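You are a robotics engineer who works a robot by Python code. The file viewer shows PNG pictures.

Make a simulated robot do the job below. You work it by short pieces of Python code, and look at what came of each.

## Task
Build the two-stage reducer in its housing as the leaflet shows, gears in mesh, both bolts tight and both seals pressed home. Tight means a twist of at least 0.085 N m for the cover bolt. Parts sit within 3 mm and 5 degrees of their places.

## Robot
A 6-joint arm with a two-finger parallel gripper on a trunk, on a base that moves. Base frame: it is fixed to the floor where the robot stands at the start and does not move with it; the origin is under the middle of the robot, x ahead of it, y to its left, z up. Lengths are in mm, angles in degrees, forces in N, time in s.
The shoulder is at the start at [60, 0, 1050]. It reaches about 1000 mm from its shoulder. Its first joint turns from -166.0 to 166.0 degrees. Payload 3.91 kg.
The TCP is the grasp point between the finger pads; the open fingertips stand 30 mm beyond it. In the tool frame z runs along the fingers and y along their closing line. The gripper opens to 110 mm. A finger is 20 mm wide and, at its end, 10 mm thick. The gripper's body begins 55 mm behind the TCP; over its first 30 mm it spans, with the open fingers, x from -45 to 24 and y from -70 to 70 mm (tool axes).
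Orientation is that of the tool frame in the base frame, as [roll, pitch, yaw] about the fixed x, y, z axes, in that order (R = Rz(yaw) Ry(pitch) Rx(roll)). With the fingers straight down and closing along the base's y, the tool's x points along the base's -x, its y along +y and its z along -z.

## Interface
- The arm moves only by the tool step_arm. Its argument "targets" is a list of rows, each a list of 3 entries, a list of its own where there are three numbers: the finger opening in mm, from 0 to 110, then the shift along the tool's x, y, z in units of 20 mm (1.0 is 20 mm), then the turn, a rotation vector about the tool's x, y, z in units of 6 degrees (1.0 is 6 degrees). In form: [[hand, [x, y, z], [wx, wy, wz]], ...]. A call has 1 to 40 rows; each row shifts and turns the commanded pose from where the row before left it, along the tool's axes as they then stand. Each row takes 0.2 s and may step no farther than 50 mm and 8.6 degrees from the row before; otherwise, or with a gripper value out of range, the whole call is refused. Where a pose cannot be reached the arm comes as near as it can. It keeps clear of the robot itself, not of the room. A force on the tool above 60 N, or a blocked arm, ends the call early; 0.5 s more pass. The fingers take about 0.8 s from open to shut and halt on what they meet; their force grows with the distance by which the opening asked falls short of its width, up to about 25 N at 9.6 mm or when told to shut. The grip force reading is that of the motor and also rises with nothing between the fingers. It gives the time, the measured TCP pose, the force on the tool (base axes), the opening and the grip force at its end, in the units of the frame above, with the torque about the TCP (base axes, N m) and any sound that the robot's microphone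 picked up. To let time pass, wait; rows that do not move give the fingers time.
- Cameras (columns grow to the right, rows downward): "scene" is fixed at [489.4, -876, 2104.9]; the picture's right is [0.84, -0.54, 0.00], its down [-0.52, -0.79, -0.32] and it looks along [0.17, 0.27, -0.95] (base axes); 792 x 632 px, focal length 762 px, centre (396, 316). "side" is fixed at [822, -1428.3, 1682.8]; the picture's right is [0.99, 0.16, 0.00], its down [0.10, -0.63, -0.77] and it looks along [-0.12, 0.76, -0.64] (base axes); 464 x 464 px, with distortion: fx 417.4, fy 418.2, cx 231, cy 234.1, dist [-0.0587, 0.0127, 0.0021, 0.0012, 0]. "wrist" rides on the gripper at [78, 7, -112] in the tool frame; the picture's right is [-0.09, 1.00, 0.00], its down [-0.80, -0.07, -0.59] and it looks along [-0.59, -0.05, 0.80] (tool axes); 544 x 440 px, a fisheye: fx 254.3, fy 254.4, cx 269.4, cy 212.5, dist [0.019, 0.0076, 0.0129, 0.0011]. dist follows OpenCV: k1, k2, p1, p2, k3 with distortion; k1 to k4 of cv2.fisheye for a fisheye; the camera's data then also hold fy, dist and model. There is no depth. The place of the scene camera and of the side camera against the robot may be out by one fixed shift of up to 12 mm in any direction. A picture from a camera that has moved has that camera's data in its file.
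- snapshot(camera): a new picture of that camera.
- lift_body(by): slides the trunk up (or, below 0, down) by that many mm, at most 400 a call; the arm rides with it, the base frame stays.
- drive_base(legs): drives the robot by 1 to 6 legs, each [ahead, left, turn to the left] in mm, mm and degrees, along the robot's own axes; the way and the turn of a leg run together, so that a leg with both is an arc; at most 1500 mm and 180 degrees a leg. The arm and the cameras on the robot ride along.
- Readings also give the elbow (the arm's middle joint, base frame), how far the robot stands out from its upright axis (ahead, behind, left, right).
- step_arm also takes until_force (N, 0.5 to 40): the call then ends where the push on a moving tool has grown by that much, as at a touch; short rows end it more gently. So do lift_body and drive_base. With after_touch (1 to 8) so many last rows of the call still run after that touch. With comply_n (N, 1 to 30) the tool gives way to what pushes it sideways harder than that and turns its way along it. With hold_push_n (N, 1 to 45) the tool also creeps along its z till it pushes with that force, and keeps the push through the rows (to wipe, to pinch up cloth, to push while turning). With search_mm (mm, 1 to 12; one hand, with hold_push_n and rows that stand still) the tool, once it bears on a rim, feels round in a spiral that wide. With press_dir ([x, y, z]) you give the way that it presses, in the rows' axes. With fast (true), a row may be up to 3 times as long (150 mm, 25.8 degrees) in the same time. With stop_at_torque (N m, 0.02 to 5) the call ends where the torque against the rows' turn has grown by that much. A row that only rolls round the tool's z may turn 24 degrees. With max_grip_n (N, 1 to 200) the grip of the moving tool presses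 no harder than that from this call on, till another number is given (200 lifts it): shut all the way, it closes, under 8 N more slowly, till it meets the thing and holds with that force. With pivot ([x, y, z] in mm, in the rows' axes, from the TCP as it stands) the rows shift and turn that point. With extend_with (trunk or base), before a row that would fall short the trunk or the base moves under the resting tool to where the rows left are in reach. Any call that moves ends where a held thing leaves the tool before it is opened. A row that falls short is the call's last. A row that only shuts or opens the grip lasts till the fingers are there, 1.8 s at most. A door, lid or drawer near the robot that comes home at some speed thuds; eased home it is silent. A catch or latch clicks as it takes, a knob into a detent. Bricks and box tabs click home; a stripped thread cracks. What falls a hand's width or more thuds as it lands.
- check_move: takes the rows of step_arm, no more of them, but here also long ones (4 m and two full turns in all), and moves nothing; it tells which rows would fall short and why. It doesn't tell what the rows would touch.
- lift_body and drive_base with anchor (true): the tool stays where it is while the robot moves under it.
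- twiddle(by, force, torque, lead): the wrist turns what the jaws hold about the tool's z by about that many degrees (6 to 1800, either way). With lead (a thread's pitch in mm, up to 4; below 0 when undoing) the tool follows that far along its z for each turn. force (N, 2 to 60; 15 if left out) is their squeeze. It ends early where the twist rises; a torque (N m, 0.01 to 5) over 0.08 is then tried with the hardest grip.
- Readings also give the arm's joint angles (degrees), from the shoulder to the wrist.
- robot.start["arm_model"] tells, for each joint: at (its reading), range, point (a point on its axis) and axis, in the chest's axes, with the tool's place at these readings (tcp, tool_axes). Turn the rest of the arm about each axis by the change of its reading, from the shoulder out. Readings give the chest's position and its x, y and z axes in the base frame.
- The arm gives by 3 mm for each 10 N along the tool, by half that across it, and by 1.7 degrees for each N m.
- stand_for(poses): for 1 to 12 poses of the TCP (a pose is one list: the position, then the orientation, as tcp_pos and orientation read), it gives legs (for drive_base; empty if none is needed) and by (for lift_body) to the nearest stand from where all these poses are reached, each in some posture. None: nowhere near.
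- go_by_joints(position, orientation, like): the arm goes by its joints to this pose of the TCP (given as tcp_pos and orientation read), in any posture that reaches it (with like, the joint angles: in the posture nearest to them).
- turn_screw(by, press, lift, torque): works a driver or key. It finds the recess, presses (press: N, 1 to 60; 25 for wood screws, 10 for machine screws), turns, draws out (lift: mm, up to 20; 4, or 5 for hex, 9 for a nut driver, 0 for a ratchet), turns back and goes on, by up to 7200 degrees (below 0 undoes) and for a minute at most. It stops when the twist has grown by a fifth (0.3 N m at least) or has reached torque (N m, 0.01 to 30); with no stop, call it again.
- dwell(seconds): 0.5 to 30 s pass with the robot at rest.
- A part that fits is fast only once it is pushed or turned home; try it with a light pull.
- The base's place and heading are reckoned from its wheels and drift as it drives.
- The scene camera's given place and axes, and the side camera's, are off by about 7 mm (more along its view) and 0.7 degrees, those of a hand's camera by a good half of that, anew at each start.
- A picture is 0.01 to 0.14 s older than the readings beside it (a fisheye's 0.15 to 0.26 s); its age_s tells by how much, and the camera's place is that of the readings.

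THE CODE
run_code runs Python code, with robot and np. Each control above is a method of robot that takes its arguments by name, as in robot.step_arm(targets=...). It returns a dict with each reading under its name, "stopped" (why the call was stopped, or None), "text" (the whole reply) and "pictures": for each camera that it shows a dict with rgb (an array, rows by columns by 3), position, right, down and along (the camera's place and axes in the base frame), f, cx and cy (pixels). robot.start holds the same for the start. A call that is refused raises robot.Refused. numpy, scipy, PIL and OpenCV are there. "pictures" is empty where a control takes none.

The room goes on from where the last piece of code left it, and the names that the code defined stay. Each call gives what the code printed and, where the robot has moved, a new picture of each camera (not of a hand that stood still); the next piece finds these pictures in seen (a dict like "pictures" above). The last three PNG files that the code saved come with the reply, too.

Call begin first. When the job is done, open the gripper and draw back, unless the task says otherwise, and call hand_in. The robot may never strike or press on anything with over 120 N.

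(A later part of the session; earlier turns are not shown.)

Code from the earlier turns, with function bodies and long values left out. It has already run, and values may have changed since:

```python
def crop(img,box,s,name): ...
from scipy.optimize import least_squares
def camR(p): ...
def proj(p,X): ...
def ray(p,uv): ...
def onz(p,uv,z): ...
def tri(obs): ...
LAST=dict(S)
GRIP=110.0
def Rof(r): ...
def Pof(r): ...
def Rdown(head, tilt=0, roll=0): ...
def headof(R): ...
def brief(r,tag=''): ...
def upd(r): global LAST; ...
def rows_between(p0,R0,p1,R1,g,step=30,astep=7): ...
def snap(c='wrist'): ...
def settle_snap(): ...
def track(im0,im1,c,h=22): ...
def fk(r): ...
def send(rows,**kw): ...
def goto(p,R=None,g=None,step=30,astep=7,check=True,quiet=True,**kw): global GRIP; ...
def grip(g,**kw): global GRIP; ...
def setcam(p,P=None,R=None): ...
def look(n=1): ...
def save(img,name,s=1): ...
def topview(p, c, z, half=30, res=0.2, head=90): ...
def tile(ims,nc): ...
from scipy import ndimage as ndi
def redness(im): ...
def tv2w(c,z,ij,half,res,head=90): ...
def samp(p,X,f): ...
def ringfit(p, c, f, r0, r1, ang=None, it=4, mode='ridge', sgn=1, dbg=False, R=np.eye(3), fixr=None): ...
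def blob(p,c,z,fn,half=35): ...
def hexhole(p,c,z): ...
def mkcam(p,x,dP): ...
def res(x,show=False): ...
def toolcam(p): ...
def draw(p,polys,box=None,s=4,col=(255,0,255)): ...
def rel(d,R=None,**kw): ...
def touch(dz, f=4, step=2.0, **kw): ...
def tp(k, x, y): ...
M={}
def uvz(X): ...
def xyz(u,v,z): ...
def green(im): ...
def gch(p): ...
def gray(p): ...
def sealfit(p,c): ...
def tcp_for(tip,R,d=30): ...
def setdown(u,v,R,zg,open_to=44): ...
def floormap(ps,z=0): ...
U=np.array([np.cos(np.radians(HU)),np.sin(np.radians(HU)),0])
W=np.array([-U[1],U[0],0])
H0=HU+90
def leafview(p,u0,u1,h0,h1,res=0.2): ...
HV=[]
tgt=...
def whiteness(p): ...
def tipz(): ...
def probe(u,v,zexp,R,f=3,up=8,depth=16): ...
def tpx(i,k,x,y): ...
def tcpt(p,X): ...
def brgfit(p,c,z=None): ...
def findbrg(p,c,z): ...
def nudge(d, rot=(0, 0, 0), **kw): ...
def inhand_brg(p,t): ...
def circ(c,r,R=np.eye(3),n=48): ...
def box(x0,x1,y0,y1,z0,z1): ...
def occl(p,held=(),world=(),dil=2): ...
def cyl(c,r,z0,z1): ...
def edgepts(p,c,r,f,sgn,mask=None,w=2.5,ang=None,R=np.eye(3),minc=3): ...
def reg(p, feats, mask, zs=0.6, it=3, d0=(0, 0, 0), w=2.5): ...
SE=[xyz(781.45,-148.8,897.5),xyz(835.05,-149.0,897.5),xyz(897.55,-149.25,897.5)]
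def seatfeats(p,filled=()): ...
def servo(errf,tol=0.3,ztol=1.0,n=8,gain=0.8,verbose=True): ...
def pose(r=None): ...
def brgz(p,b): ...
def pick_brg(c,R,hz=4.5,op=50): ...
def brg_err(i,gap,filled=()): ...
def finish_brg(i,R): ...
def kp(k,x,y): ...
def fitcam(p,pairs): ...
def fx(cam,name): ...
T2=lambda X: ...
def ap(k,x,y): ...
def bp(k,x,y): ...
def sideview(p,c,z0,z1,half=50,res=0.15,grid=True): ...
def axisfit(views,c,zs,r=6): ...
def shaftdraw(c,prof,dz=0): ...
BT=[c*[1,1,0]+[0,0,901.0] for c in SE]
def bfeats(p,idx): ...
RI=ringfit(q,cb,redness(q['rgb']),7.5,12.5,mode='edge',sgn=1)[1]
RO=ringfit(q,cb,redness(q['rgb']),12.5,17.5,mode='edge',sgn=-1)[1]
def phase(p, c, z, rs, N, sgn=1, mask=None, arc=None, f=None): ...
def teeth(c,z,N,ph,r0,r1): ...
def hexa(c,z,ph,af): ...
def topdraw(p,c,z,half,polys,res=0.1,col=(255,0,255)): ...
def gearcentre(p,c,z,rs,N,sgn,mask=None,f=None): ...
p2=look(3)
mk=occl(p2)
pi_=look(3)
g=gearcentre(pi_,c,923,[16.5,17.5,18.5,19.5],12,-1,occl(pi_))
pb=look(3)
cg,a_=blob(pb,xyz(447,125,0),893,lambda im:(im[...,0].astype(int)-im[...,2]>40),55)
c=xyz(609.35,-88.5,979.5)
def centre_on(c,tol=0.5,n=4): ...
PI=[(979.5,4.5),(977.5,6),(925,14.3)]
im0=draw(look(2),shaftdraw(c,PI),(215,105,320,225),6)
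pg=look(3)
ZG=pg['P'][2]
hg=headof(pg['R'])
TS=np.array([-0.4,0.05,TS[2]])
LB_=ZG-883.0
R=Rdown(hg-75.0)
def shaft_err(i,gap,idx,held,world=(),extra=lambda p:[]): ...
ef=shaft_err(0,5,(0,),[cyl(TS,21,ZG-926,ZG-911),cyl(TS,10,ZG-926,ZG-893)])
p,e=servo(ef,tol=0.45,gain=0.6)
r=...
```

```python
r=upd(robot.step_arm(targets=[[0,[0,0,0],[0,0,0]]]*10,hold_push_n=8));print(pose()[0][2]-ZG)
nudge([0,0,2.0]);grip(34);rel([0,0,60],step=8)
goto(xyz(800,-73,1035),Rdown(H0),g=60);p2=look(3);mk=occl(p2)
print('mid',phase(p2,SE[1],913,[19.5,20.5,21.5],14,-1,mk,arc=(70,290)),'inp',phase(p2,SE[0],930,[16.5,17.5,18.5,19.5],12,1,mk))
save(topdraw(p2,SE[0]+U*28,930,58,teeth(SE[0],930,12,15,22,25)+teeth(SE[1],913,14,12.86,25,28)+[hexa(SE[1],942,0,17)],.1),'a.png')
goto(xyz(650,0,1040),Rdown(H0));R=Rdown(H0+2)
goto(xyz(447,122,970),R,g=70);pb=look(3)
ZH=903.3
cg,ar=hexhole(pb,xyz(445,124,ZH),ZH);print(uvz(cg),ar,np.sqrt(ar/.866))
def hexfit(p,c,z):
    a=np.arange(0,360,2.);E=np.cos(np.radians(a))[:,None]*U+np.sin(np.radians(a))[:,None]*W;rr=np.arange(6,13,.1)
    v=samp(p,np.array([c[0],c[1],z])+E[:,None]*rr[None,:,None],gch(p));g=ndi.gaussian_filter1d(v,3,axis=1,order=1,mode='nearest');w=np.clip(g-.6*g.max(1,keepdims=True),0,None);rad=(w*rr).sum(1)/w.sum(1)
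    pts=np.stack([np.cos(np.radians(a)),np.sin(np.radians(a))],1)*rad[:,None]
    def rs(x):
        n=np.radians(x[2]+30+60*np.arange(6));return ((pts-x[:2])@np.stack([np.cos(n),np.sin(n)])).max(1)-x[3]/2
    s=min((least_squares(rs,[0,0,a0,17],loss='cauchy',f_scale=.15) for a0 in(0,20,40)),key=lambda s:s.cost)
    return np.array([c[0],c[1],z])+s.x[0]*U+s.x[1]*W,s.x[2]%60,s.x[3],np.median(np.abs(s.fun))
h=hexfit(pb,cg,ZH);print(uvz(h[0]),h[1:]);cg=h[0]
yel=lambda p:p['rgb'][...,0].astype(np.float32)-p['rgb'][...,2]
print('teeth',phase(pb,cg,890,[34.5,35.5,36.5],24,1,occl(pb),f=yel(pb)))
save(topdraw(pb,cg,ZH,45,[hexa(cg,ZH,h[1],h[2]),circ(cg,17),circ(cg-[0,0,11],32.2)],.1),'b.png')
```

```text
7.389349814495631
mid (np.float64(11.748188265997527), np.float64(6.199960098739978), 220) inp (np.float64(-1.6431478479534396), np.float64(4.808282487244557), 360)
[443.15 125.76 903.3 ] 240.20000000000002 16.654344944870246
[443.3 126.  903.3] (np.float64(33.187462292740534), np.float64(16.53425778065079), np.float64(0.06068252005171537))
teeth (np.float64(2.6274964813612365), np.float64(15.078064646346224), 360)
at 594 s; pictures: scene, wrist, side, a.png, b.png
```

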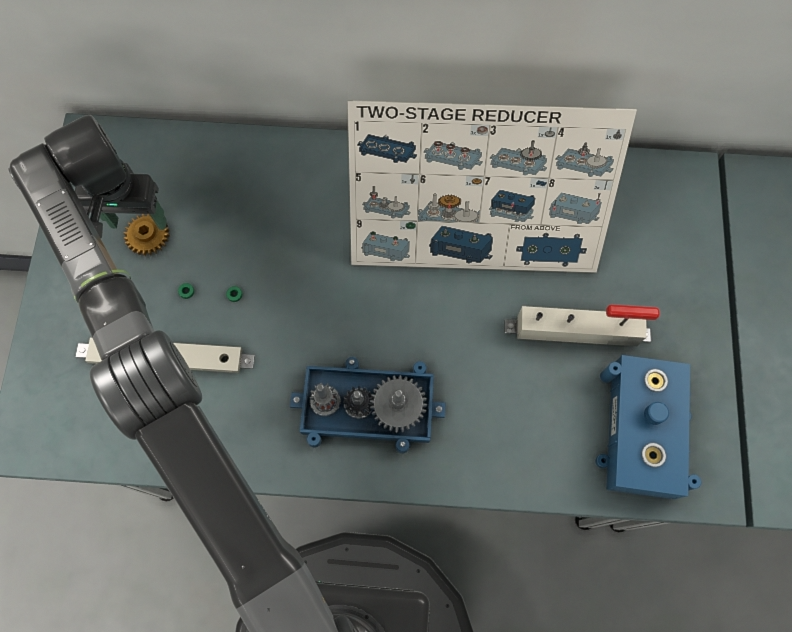

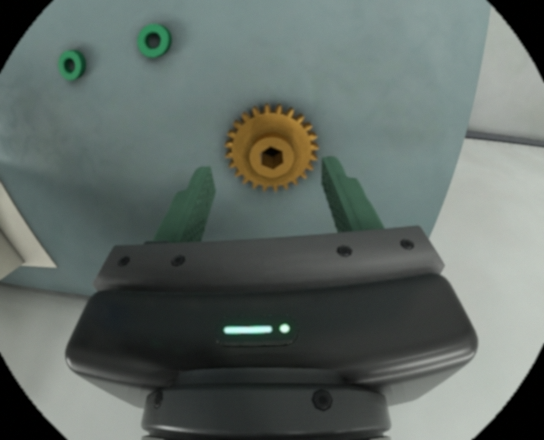

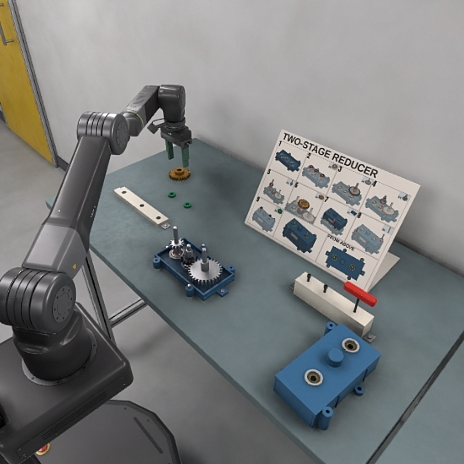

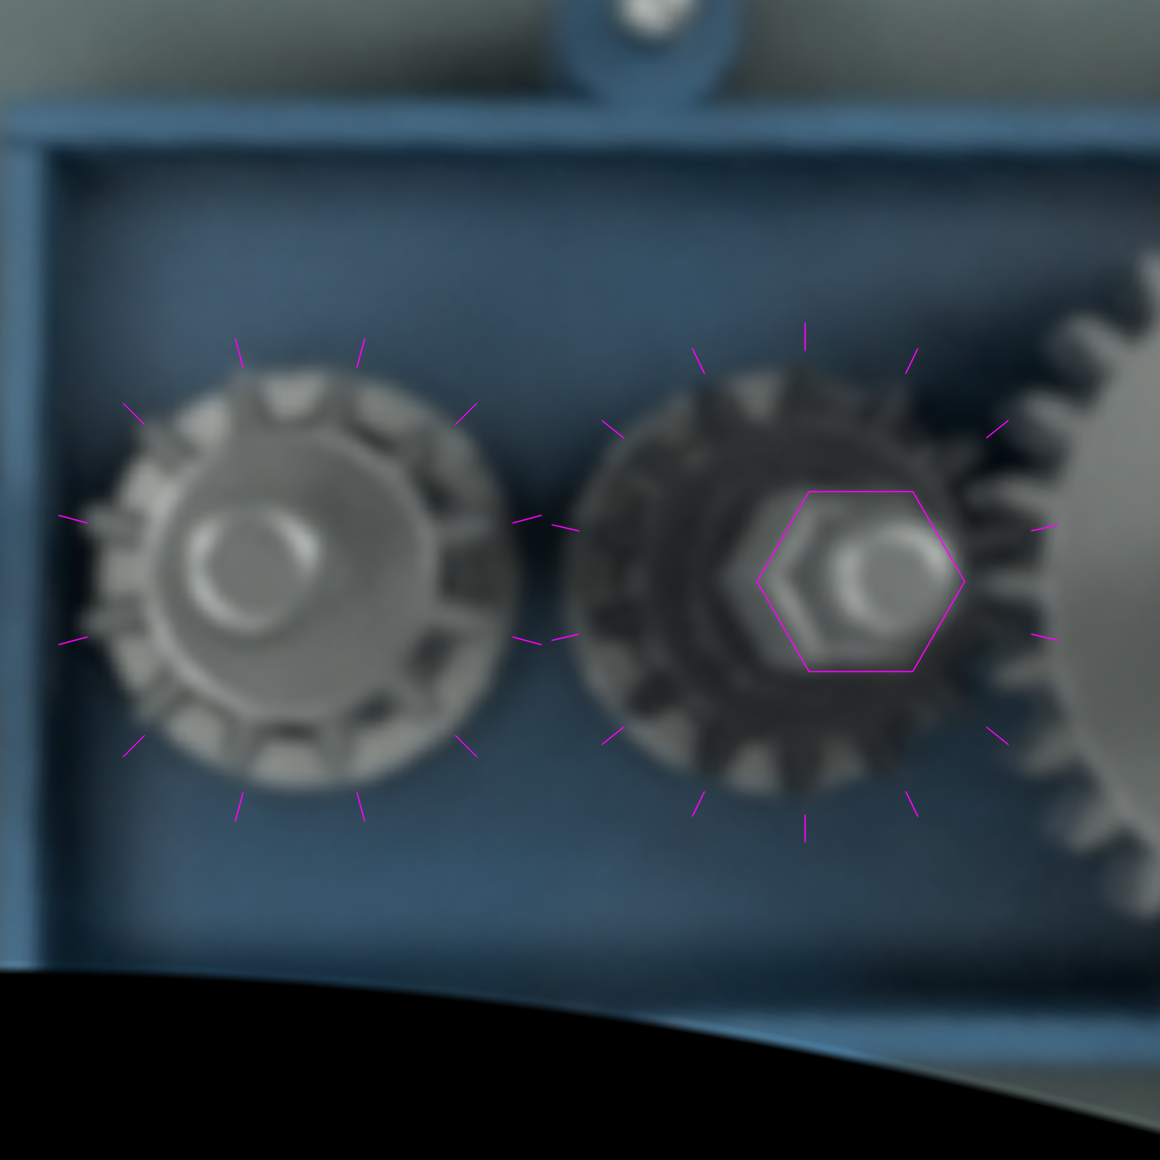

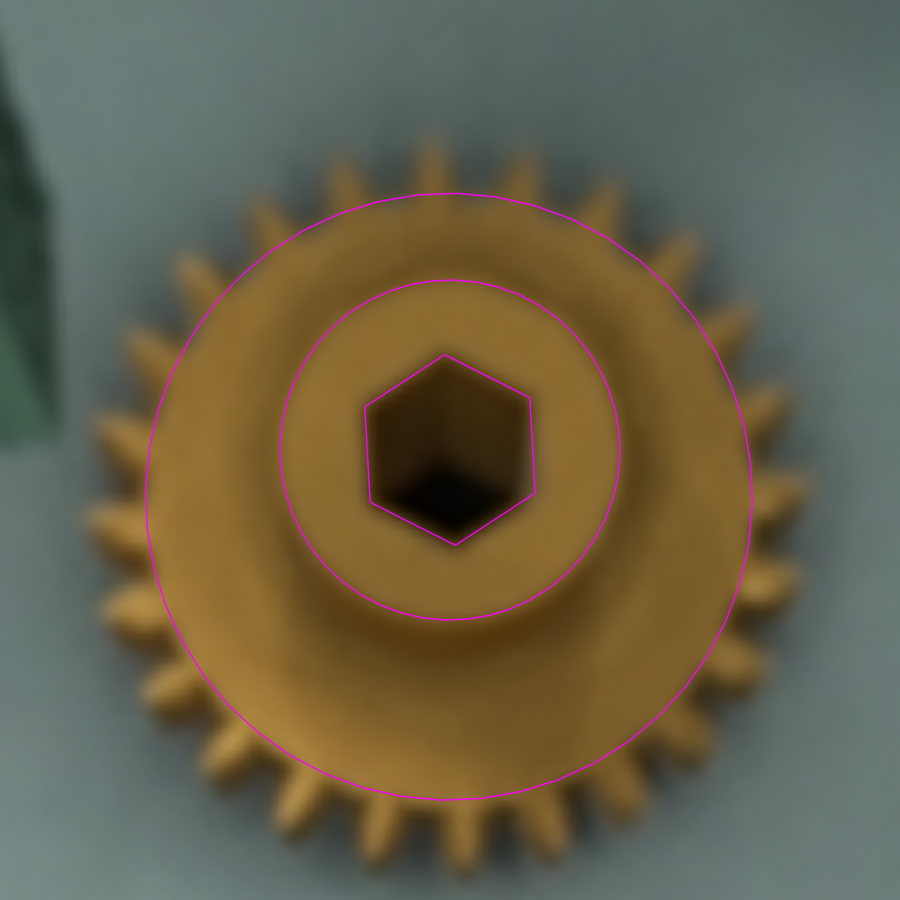

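```python
R=Rdown(H0+2.7)
goto([cg[0],cg[1],942],R,g=52,step=10);goto([cg[0],cg[1],925.0],R,step=4,until_force=4);brief(LAST)
for k in range(4):
    p=look(2);h=hexfit(p,cg,ZH);e=h[0]-p['P'];e[2]=924.6-p['P'][2];print(uvz(e),h[1:])
    if np.abs(e).max()<.7 or k==3: break
    nudge(e*.6)
r=grip(0,max_grip_n=200);brief(r)
pg=look(3);h=hexfit(pg,h[0],ZH);TG=tcpt(pg,h[0]);ZG=pg['P'][2];hg=headof(pg['R']);print(TG,h[1:],hg-H0,phase(pg,h[0],890,[34.5,35.5,36.5],24,1,occl(pg),f=yel(pg)))
rel([0,0,25],step=6);brief(LAST)
p=look(3);h2=hexfit(p,p['P']+p['R']@TG,(p['P']+p['R']@TG)[2]);print(tcpt(p,h2[0]),h2[1:],headof(p['R'])-H0)
save(np.hstack([draw(toolcam(q),[circ(TG,17),circ(TG+[0,0,11],32.2)],(190,90,345,235),5) for q in (pg,p)]),'a.png')
```

```text
t 596.4 p [432.9, -157.3, 924.1] head 56.8 zax [-0.1 -0.1] F [0.9, 0.0, 0.7] T [-0.01, 0.0, -0.01] w 52.4 g 0.0   
[ 1.35 -1.42 -0.2 ] (np.float64(33.2309431157323), np.float64(16.60018794816202), np.float64(0.06970028957976027))
[ 0.24 -0.77  0.11] (np.float64(32.80037331788208), np.float64(16.643430494778595), np.float64(0.05684455680791434))
[ 0.16  0.44 -1.34] (np.float64(32.60369571866448), np.float64(16.713137009816737), np.float64(0.056257667435362535))
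[ 0.51  0.   -1.  ] (np.float64(33.2415813665192), np.float64(16.699355085018585), np.float64(0.05323211346328982))
 t 601.2 p [432.6, -158.6, 923.7] head 56.8 zax [-0.  -0.2] F [1.0, 0.7, 0.4] T [0.07, 0.06, -0.03] w 31.2 g 25.1   
[ 0.77  0.1  21.45] (np.float64(32.53674655164558), np.float64(16.70423424155969), np.float64(0.08865634800216249)) 2.7827637131892757 (np.float64(2.620461946974023), np.float64(14.519364465722598), 221)
 t 603.0 p [433.5, -158.6, 949.6] head 56.8 zax [-0.1  0.1] F [-0.5, 1.5, -5.2] T [0.01, -0.01, 0.0] w 31.2 g 24.7   
[ 0.86  0.04 21.45] (np.float64(32.82643746838653), np.float64(16.960582363064322), np.float64(0.05724635721421745)) 2.7832236939875443
at 604 s; pictures: scene, wrist, side, a.png
```

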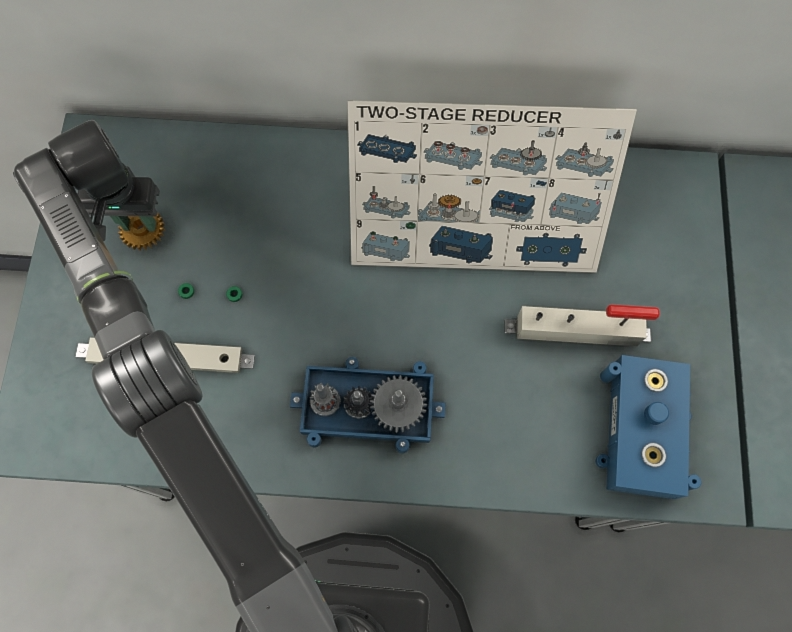

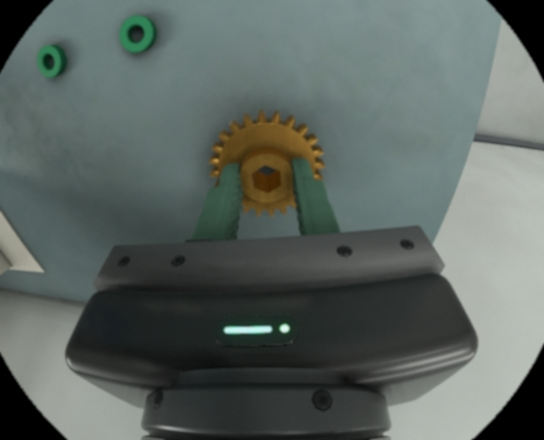

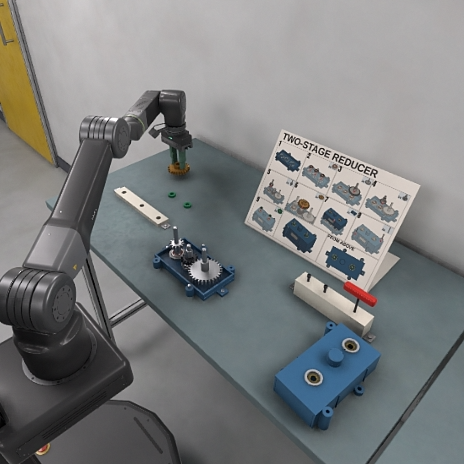

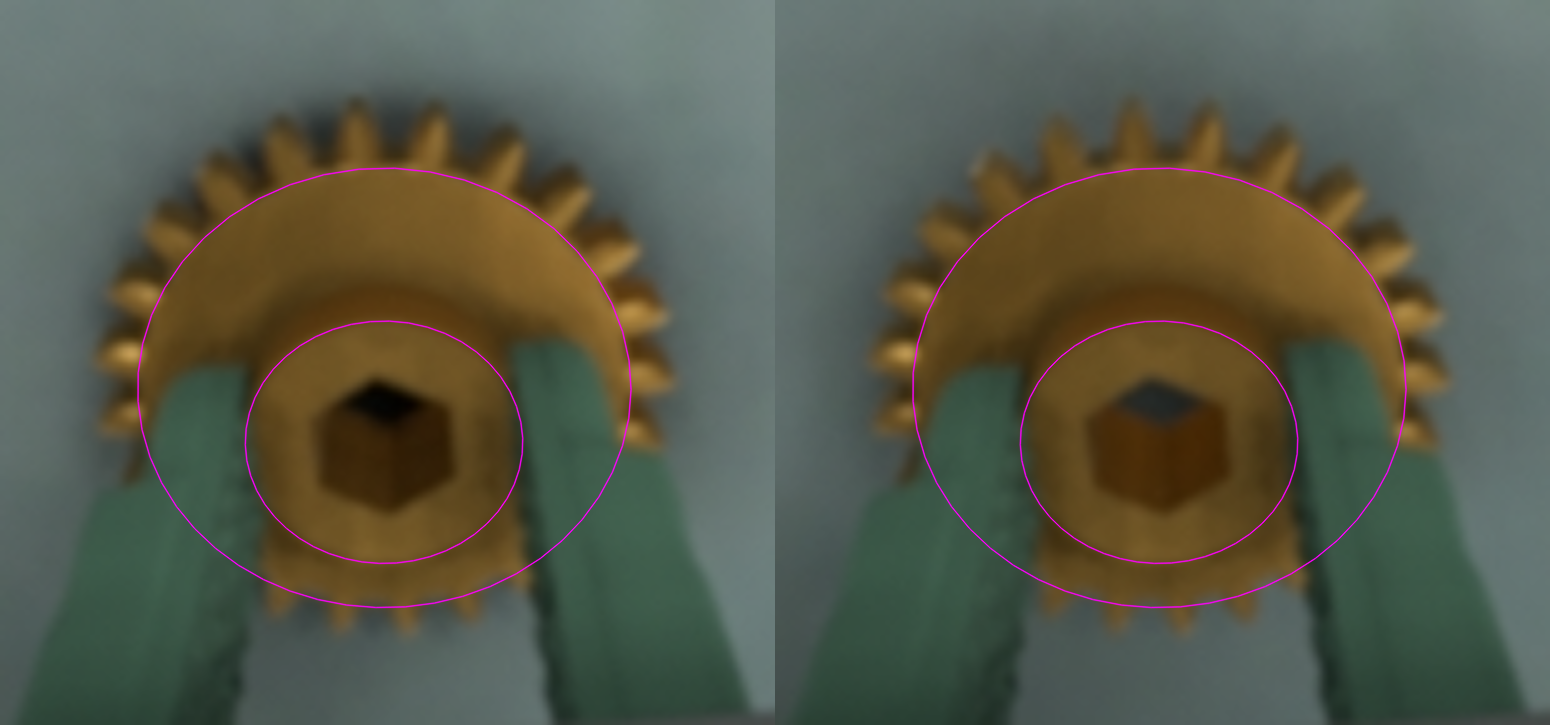

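```python
TG=np.array([0.8,0.07,21.45])
def blue(p): return p['rgb'][...,2].astype(np.float32)
def holefit(p,c): return ringfit(p,c,blue(p),1.2,6,mode='edge',sgn=1)
for q in HV: setcam(q)
BH={}
for n in('boltFL','boltBR'):
    ob=[]
    for q in HV:
        d=reg(q,seatfeats(q),occl(q),zs=2)[0];q2=dict(q);q2['position']=q['position']-d
        uv=proj(q2,M[n])[0].astype(int)
        if uv[1]<12 or occl(q,dil=8)[uv[1],uv[0]]: continue
        h=holefit(q2,M[n]);ob.append((q2,proj(q2,h[0])[0]))
    t=tri(ob);BH[n]=t[0];print(n,uvz(t[0]),len(ob),np.std(t[1]),h[1:])
rel([0,0,110],step=12);goto(xyz(650,-20,1070),Rdown(H0-30),step=18,astep=4)
R=Rdown(H0-90.4);tgt=SE[1]*[1,1,0]-R@(TG*[1,1,0])*[1,1,0]
goto(tgt+[0,0,1065],R,step=18,astep=4);goto(tgt+[0,0,1015],R,step=8,until_force=4);brief(LAST)
def gear_err(zb):
    def f(p):
        h=holefit(p,BH['boltFL']);d=h[0]-BH['boltFL'];f.d=d;f.h=h
        return SE[1]*[1,1,0]+[0,0,zb]+d*0.6-(p['P']+p['R']@(TG+[0,0,23.5]))
    return f
ef=gear_err(964);p,e=servo(ef,tol=0.45,gain=0.6);print(uvz(ef.d),ef.h[1:],headof(p['R'])-H0)
save(draw(p,[circ(BH['boltFL'],3),circ(SE[0]*[1,1,0]+[0,0,987],4.5),circ(SE[0]*[1,1,0]+[0,0,932],14.3),circ(SE[0],23.8)],(150,20,380,240),4),'a.png')
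```

```text
boltFL [ 769.36 -211.03  904.13] 6 0.16832508230603466 (np.float64(2.718977890045104), 0.03409404855217457)
boltBR [928.81 -86.76 903.83] 4 0.1713913650100261 (np.float64(2.76328102185191), 0.051488596748249904)
Traceback (most recent call last):
  File "code60", line 15, in <module>
    rel([0,0,110],step=12);goto(xyz(650,-20,1070),Rdown(H0-30),step=18,astep=4)
    ~~~^^^^^^^^^^^^^^^^^^^
  File "code12", line 3, in rel
    p,R0=pose();return goto(p+np.array(d,float),R if R is not None else R0,**kw)
                       ~~~~^^^^^^^^^^^^^^^^^^^^^^^^^^^^^^^^^^^^^^^^^^^^^^^^^^^^^
  File "code8", line 19, in goto
    if 'every row is in reach' not in c: raise RuntimeError(c)
                                         ^^^^^^^^^^^^^^^^^^^^^
RuntimeError: would fall short: row 9 (row 9: joint 3 at its end (1 is at the shoulder); short by 11.0 mm and 0.0 degrees; the last pose is in reach with the trunk moved by 50.0 mm; with extend_with the robot looks for a place from which the rows are in reach)
at 604 s; pictures: scene, wrist, side
```

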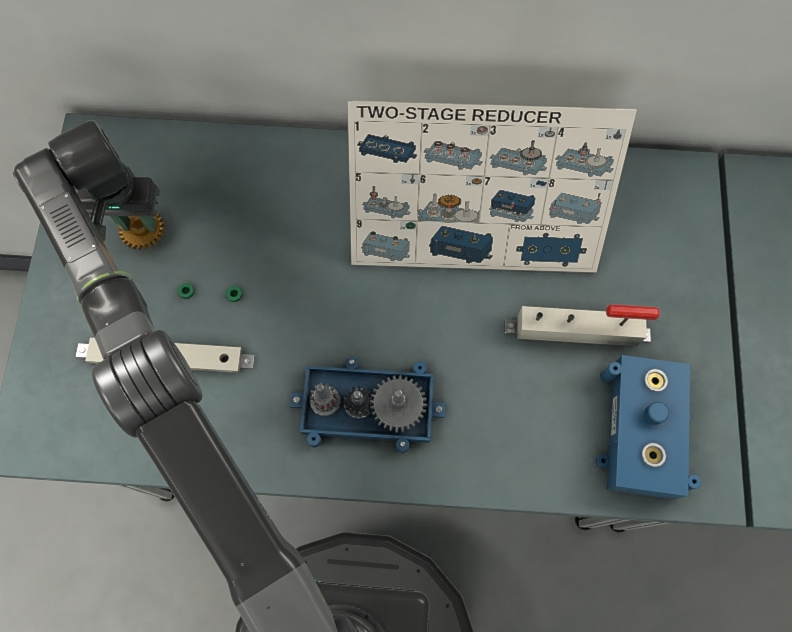

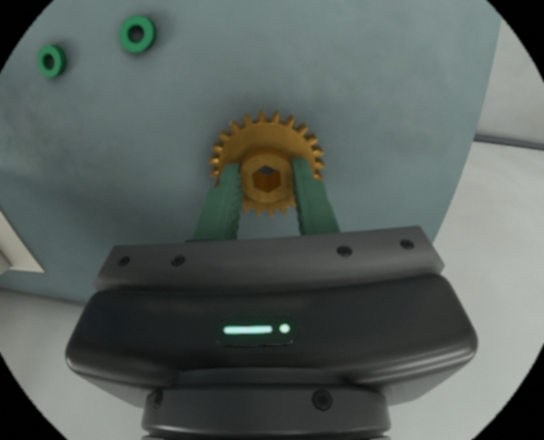

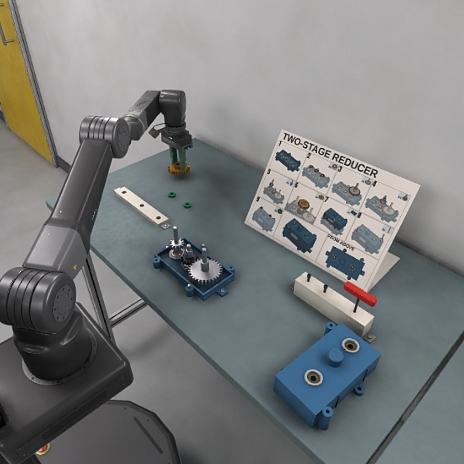

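```python
goto(xyz(490,70,1000),step=12);goto(xyz(650,-20,1070),Rdown(H0-30),step=18,astep=4)
R=Rdown(H0-90.4);tgt=SE[1]*[1,1,0]-R@(TG*[1,1,0])*[1,1,0]
goto(tgt+[0,0,1065],R,step=18,astep=4);goto(tgt+[0,0,1015],R,step=8,until_force=4);brief(LAST)
def gear_err(zb):
    def f(p):
        h=holefit(p,BH['boltFL']);d=h[0]-BH['boltFL'];f.d=d;f.h=h
        return SE[1]*[1,1,0]+[0,0,zb]+d*0.6-(p['P']+p['R']@(TG+[0,0,23.5]))
    return f
ef=gear_err(964);p,e=servo(ef,tol=0.45,gain=0.6);print(uvz(ef.d),ef.h[1:],headof(p['R'])-H0)
save(draw(p,[circ(BH['boltFL'],3),circ(SE[0]*[1,1,0]+[0,0,987],4.5),circ(SE[0]*[1,1,0]+[0,0,932],14.3),circ(SE[0],23.8)],(150,20,380,240),4),'a.png')
```

```text
t 614.4 p [588.9, -612.0, 1016.6] head -36.3 zax [ 0.  -0.3] F [0.4, -0.1, -4.3] T [0.0, -0.02, 0.01] w 31.2 g 25.3   
  err [-0.62  0.83 -7.28]
  err [ 0.53 -0.23 -4.04]
  err [-0.61  0.23 -0.79]
  err [0.51 0.41 0.44]
  err [0.48 0.46 0.44]
  err [-0.43 -0.6   0.4 ]
  err [ 0.22  0.11 -0.15]
[-0.15 -0.19  0.  ] (np.float64(2.7722395491255916), 0.0578507431665336) -90.21694246319373
at 621 s; pictures: scene, wrist, side, a.png
```

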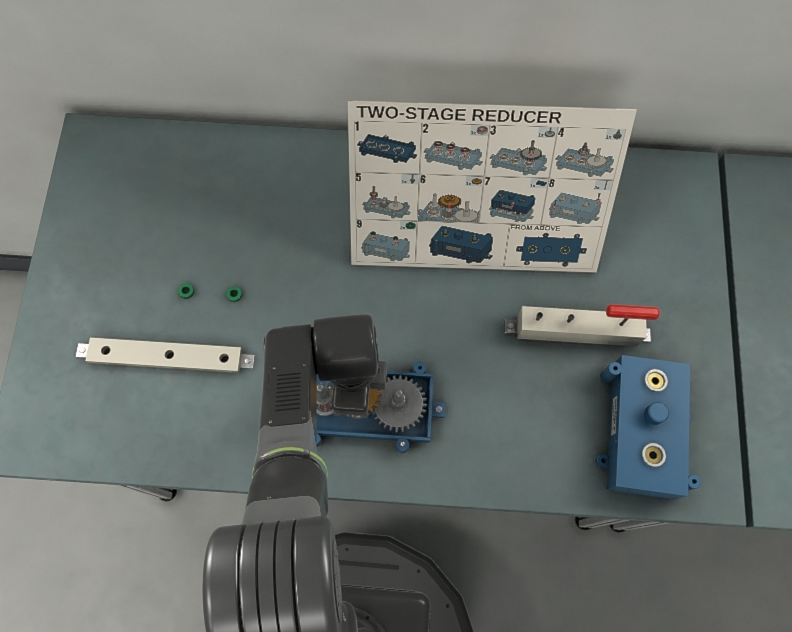

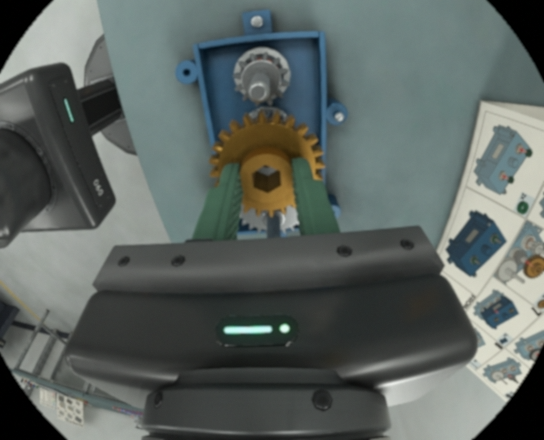

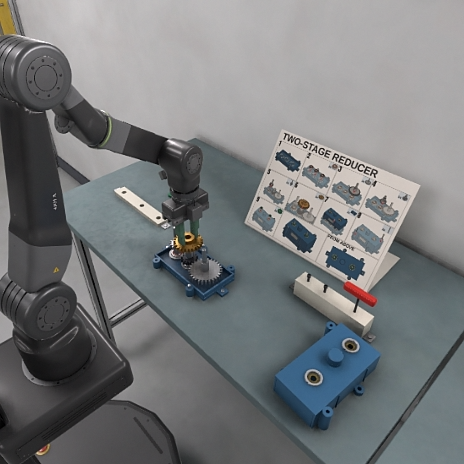

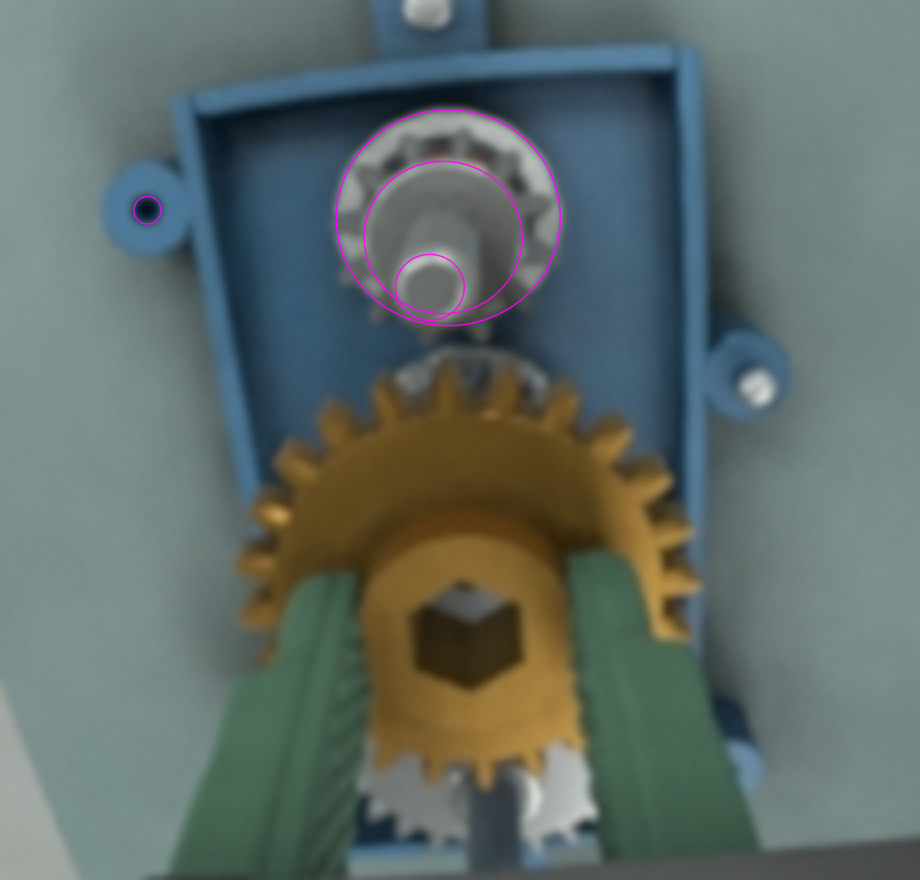

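```python
def gb(): P,R=pose();return (P+R@(TG+[0,0,23.5]))[2]
r=touch(17.5,4,1.5);brief(r);print(gb());assert not r['stopped']
ef=gear_err(946);p,e=servo(ef,tol=0.45,gain=0.5);print(uvz(ef.d),headof(p['R'])-H0)
r=touch(30,7,0.8);brief(r);print('gear bottom',gb())
p=look(2);brief(LAST);print(uvz(ef(p)))
save(p['rgb'][50:240,180:360],'a.png',5)
```

```text
t 623.7 p [590.0, -611.4, 991.1] head -36.3 zax [ 0.  -0.3] F [0.4, -0.3, -4.3] T [-0.01, -0.01, 0.02] w 31.2 g 24.8   
946.29289637153
  err [-0.02 -0.32 -0.29]
[-0.25  0.34  0.  ] -90.21702657187305
 t 631.5 p [589.1, -610.8, 969.5] head -36.7 zax [0.1 0. ] F [-0.1, 0.0, -4.1] T [0.0, 0.0, -0.01] w 31.2 g 25.3 STOP: stopped in row 34: the force on the tool changed by as much as was asked; the commanded pose now lies on the row's line, as far along as the tool got 
gear bottom 923.510555357886
 t 632.0 p [589.2, -610.8, 969.5] head -36.7 zax [0.1 0. ] F [1.4, -0.3, -4.5] T [0.01, 0.01, -0.03] w 31.2 g 24.8   
[ 0.22  0.17 22.49]
at 632 s; pictures: scene, wrist, side, a.png
```

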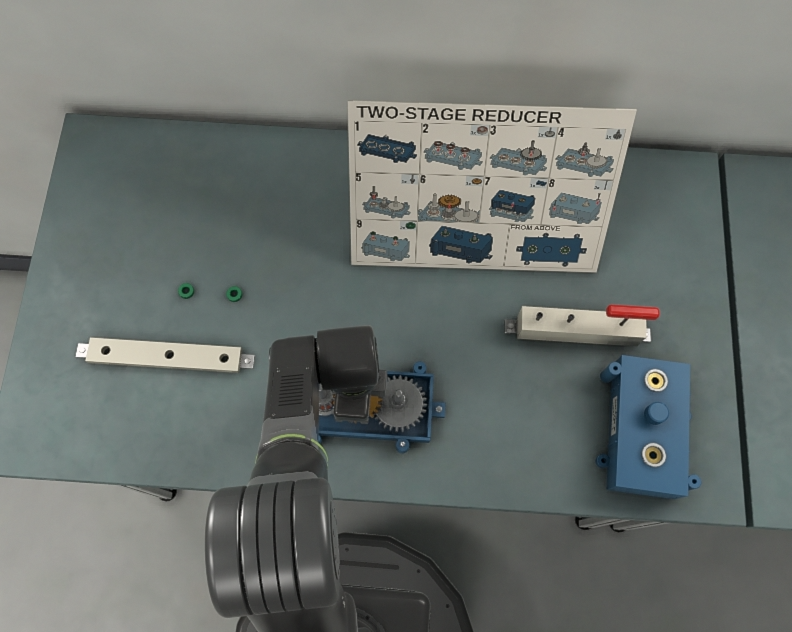

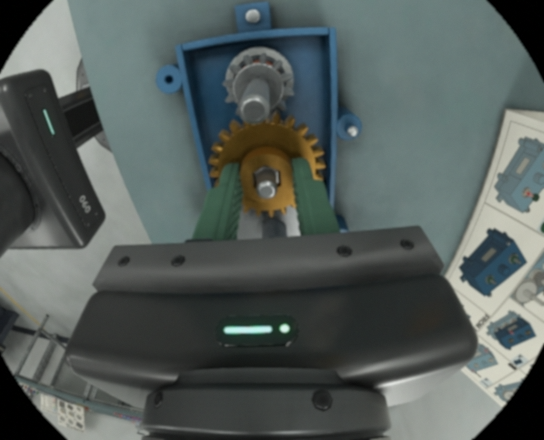

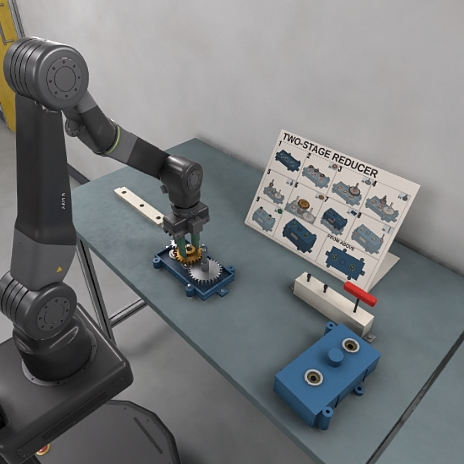

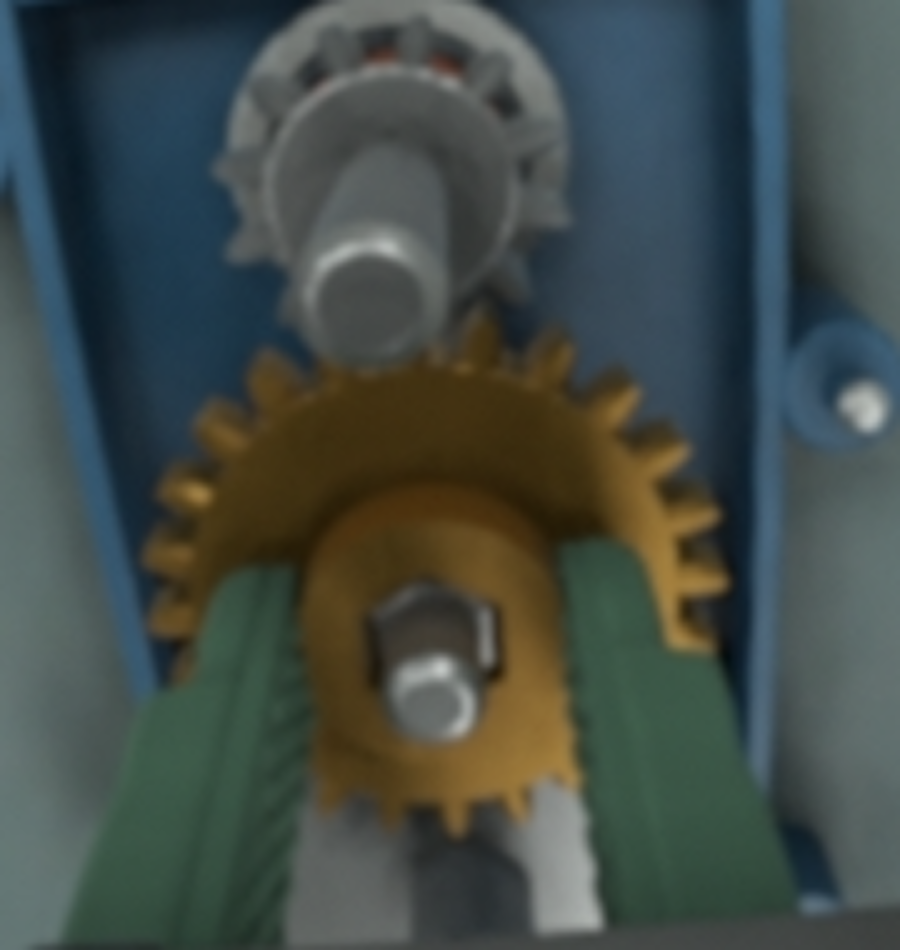

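```python
r=upd(robot.step_arm(targets=[[0,[0,0,0],[0,0,0]]]*15,hold_push_n=10));brief(r);print(gb())
p=look(2);h2=hexfit(p,p['P']+p['R']@TG,(p['P']+p['R']@TG)[2]);print(tcpt(p,h2[0]))
nudge([0,0,2.0]);grip(48);rel([0,0,75],step=8)
GV=[]
goto(xyz(815,-73,1040),Rdown(H0),g=100);GV.append(look(3))
goto(xyz(790,-50,1040),Rdown(H0-90),g=20);goto(xyz(835,-30,965),Rdown(H0-90),step=12);GV.append(look(3))
goto(xyz(835,-30,1045),Rdown(H0-90))
save(topdraw(GV[0],SE[1],932,72,[],.12),'a.png')
q=GV[1];save(np.hstack([sideview(q,SE[0],880,1000,30),sideview(q,SE[1],880,1000,45)]),'b.png');save(q['rgb'][0:250,0:250],'c.png',4)
```

```text
t 635.3 p [589.2, -610.8, 969.4] head -36.7 zax [0.1 0.1] F [0.6, -0.2, 2.1] T [-0.03, 0.04, -0.02] w 31.2 g 24.8   
923.3542745229219
code58:13: RuntimeWarning: invalid value encountered in divide
  v=samp(p,np.array([c[0],c[1],z])+E[:,None]*rr[None,:,None],gch(p));g=ndi.gaussian_filter1d(v,3,axis=1,order=1,mode='nearest');w=np.clip(g-.6*g.max(1,keepdims=True),0,None);rad=(w*rr).sum(1)/w.sum(1)
Traceback (most recent call last):
  File "code63", line 3, in <module>
    p=look(2);h2=hexfit(p,p['P']+p['R']@TG,(p['P']+p['R']@TG)[2]);print(tcpt(p,h2[0]))
                 ~~~~~~^^^^^^^^^^^^^^^^^^^^^^^^^^^^^^^^^^^^^^^^^^
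  File "code58", line 17, in hexfit
    s=min((least_squares(rs,[0,0,a0,17],loss='cauchy',f_scale=.15) for a0 in(0,20,40)),key=lambda s:s.cost)
  File "code58", line 17, in <genexpr>
    s=min((least_squares(rs,[0,0,a0,17],loss='cauchy',f_scale=.15) for a0 in(0,20,40)),key=lambda s:s.cost)
           ~~~~~~~~~~~~~^^^^^^^^^^^^^^^^^^^^^^^^^^^^^^^^^^^^^^^^^^
ValueError: Residuals are not finite in the initial point.
at 636 s; pictures: scene, wrist, side
```

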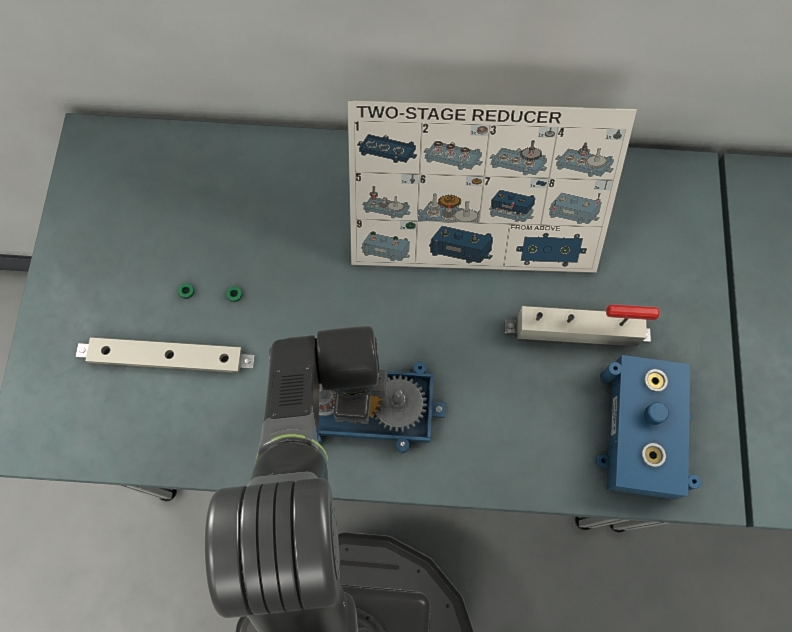

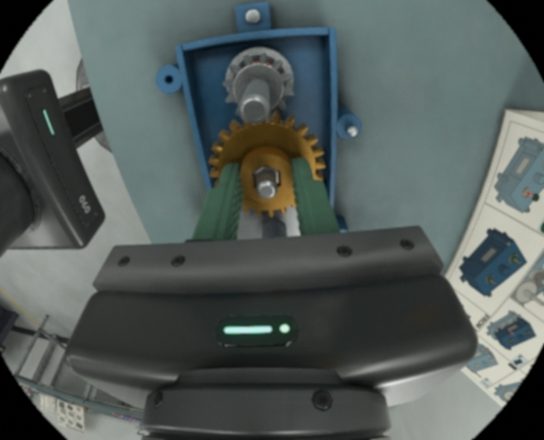

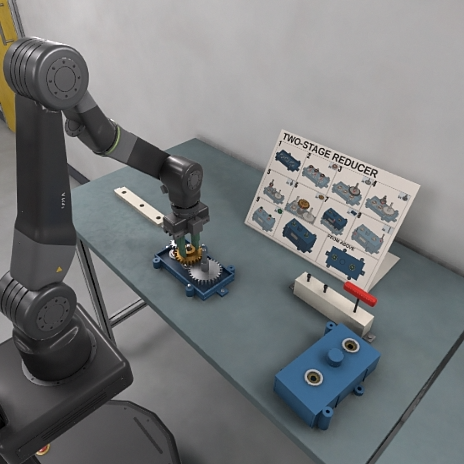

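```python
nudge([0,0,2.0]);grip(48);rel([0,0,75],step=8)
GV=[]
goto(xyz(815,-73,1040),Rdown(H0),g=100);GV.append(look(3))
goto(xyz(790,-30,1040),Rdown(H0-90),g=20);goto(xyz(870,-25,960),Rdown(H0-90),step=12);GV.append(look(3))
goto(xyz(835,-25,1045),Rdown(H0-90))
save(topdraw(GV[0],SE[1],932,72,[],.15),'a.png')
q=GV[1];save(np.hstack([sideview(q,SE[0],880,1000,30),sideview(q,SE[1],880,1000,45)]),'b.png');save(q['rgb'][0:250,0:250],'c.png',4)
```

```text
at 651 s; pictures: scene, wrist, side, a.png, b.png, c.png
```

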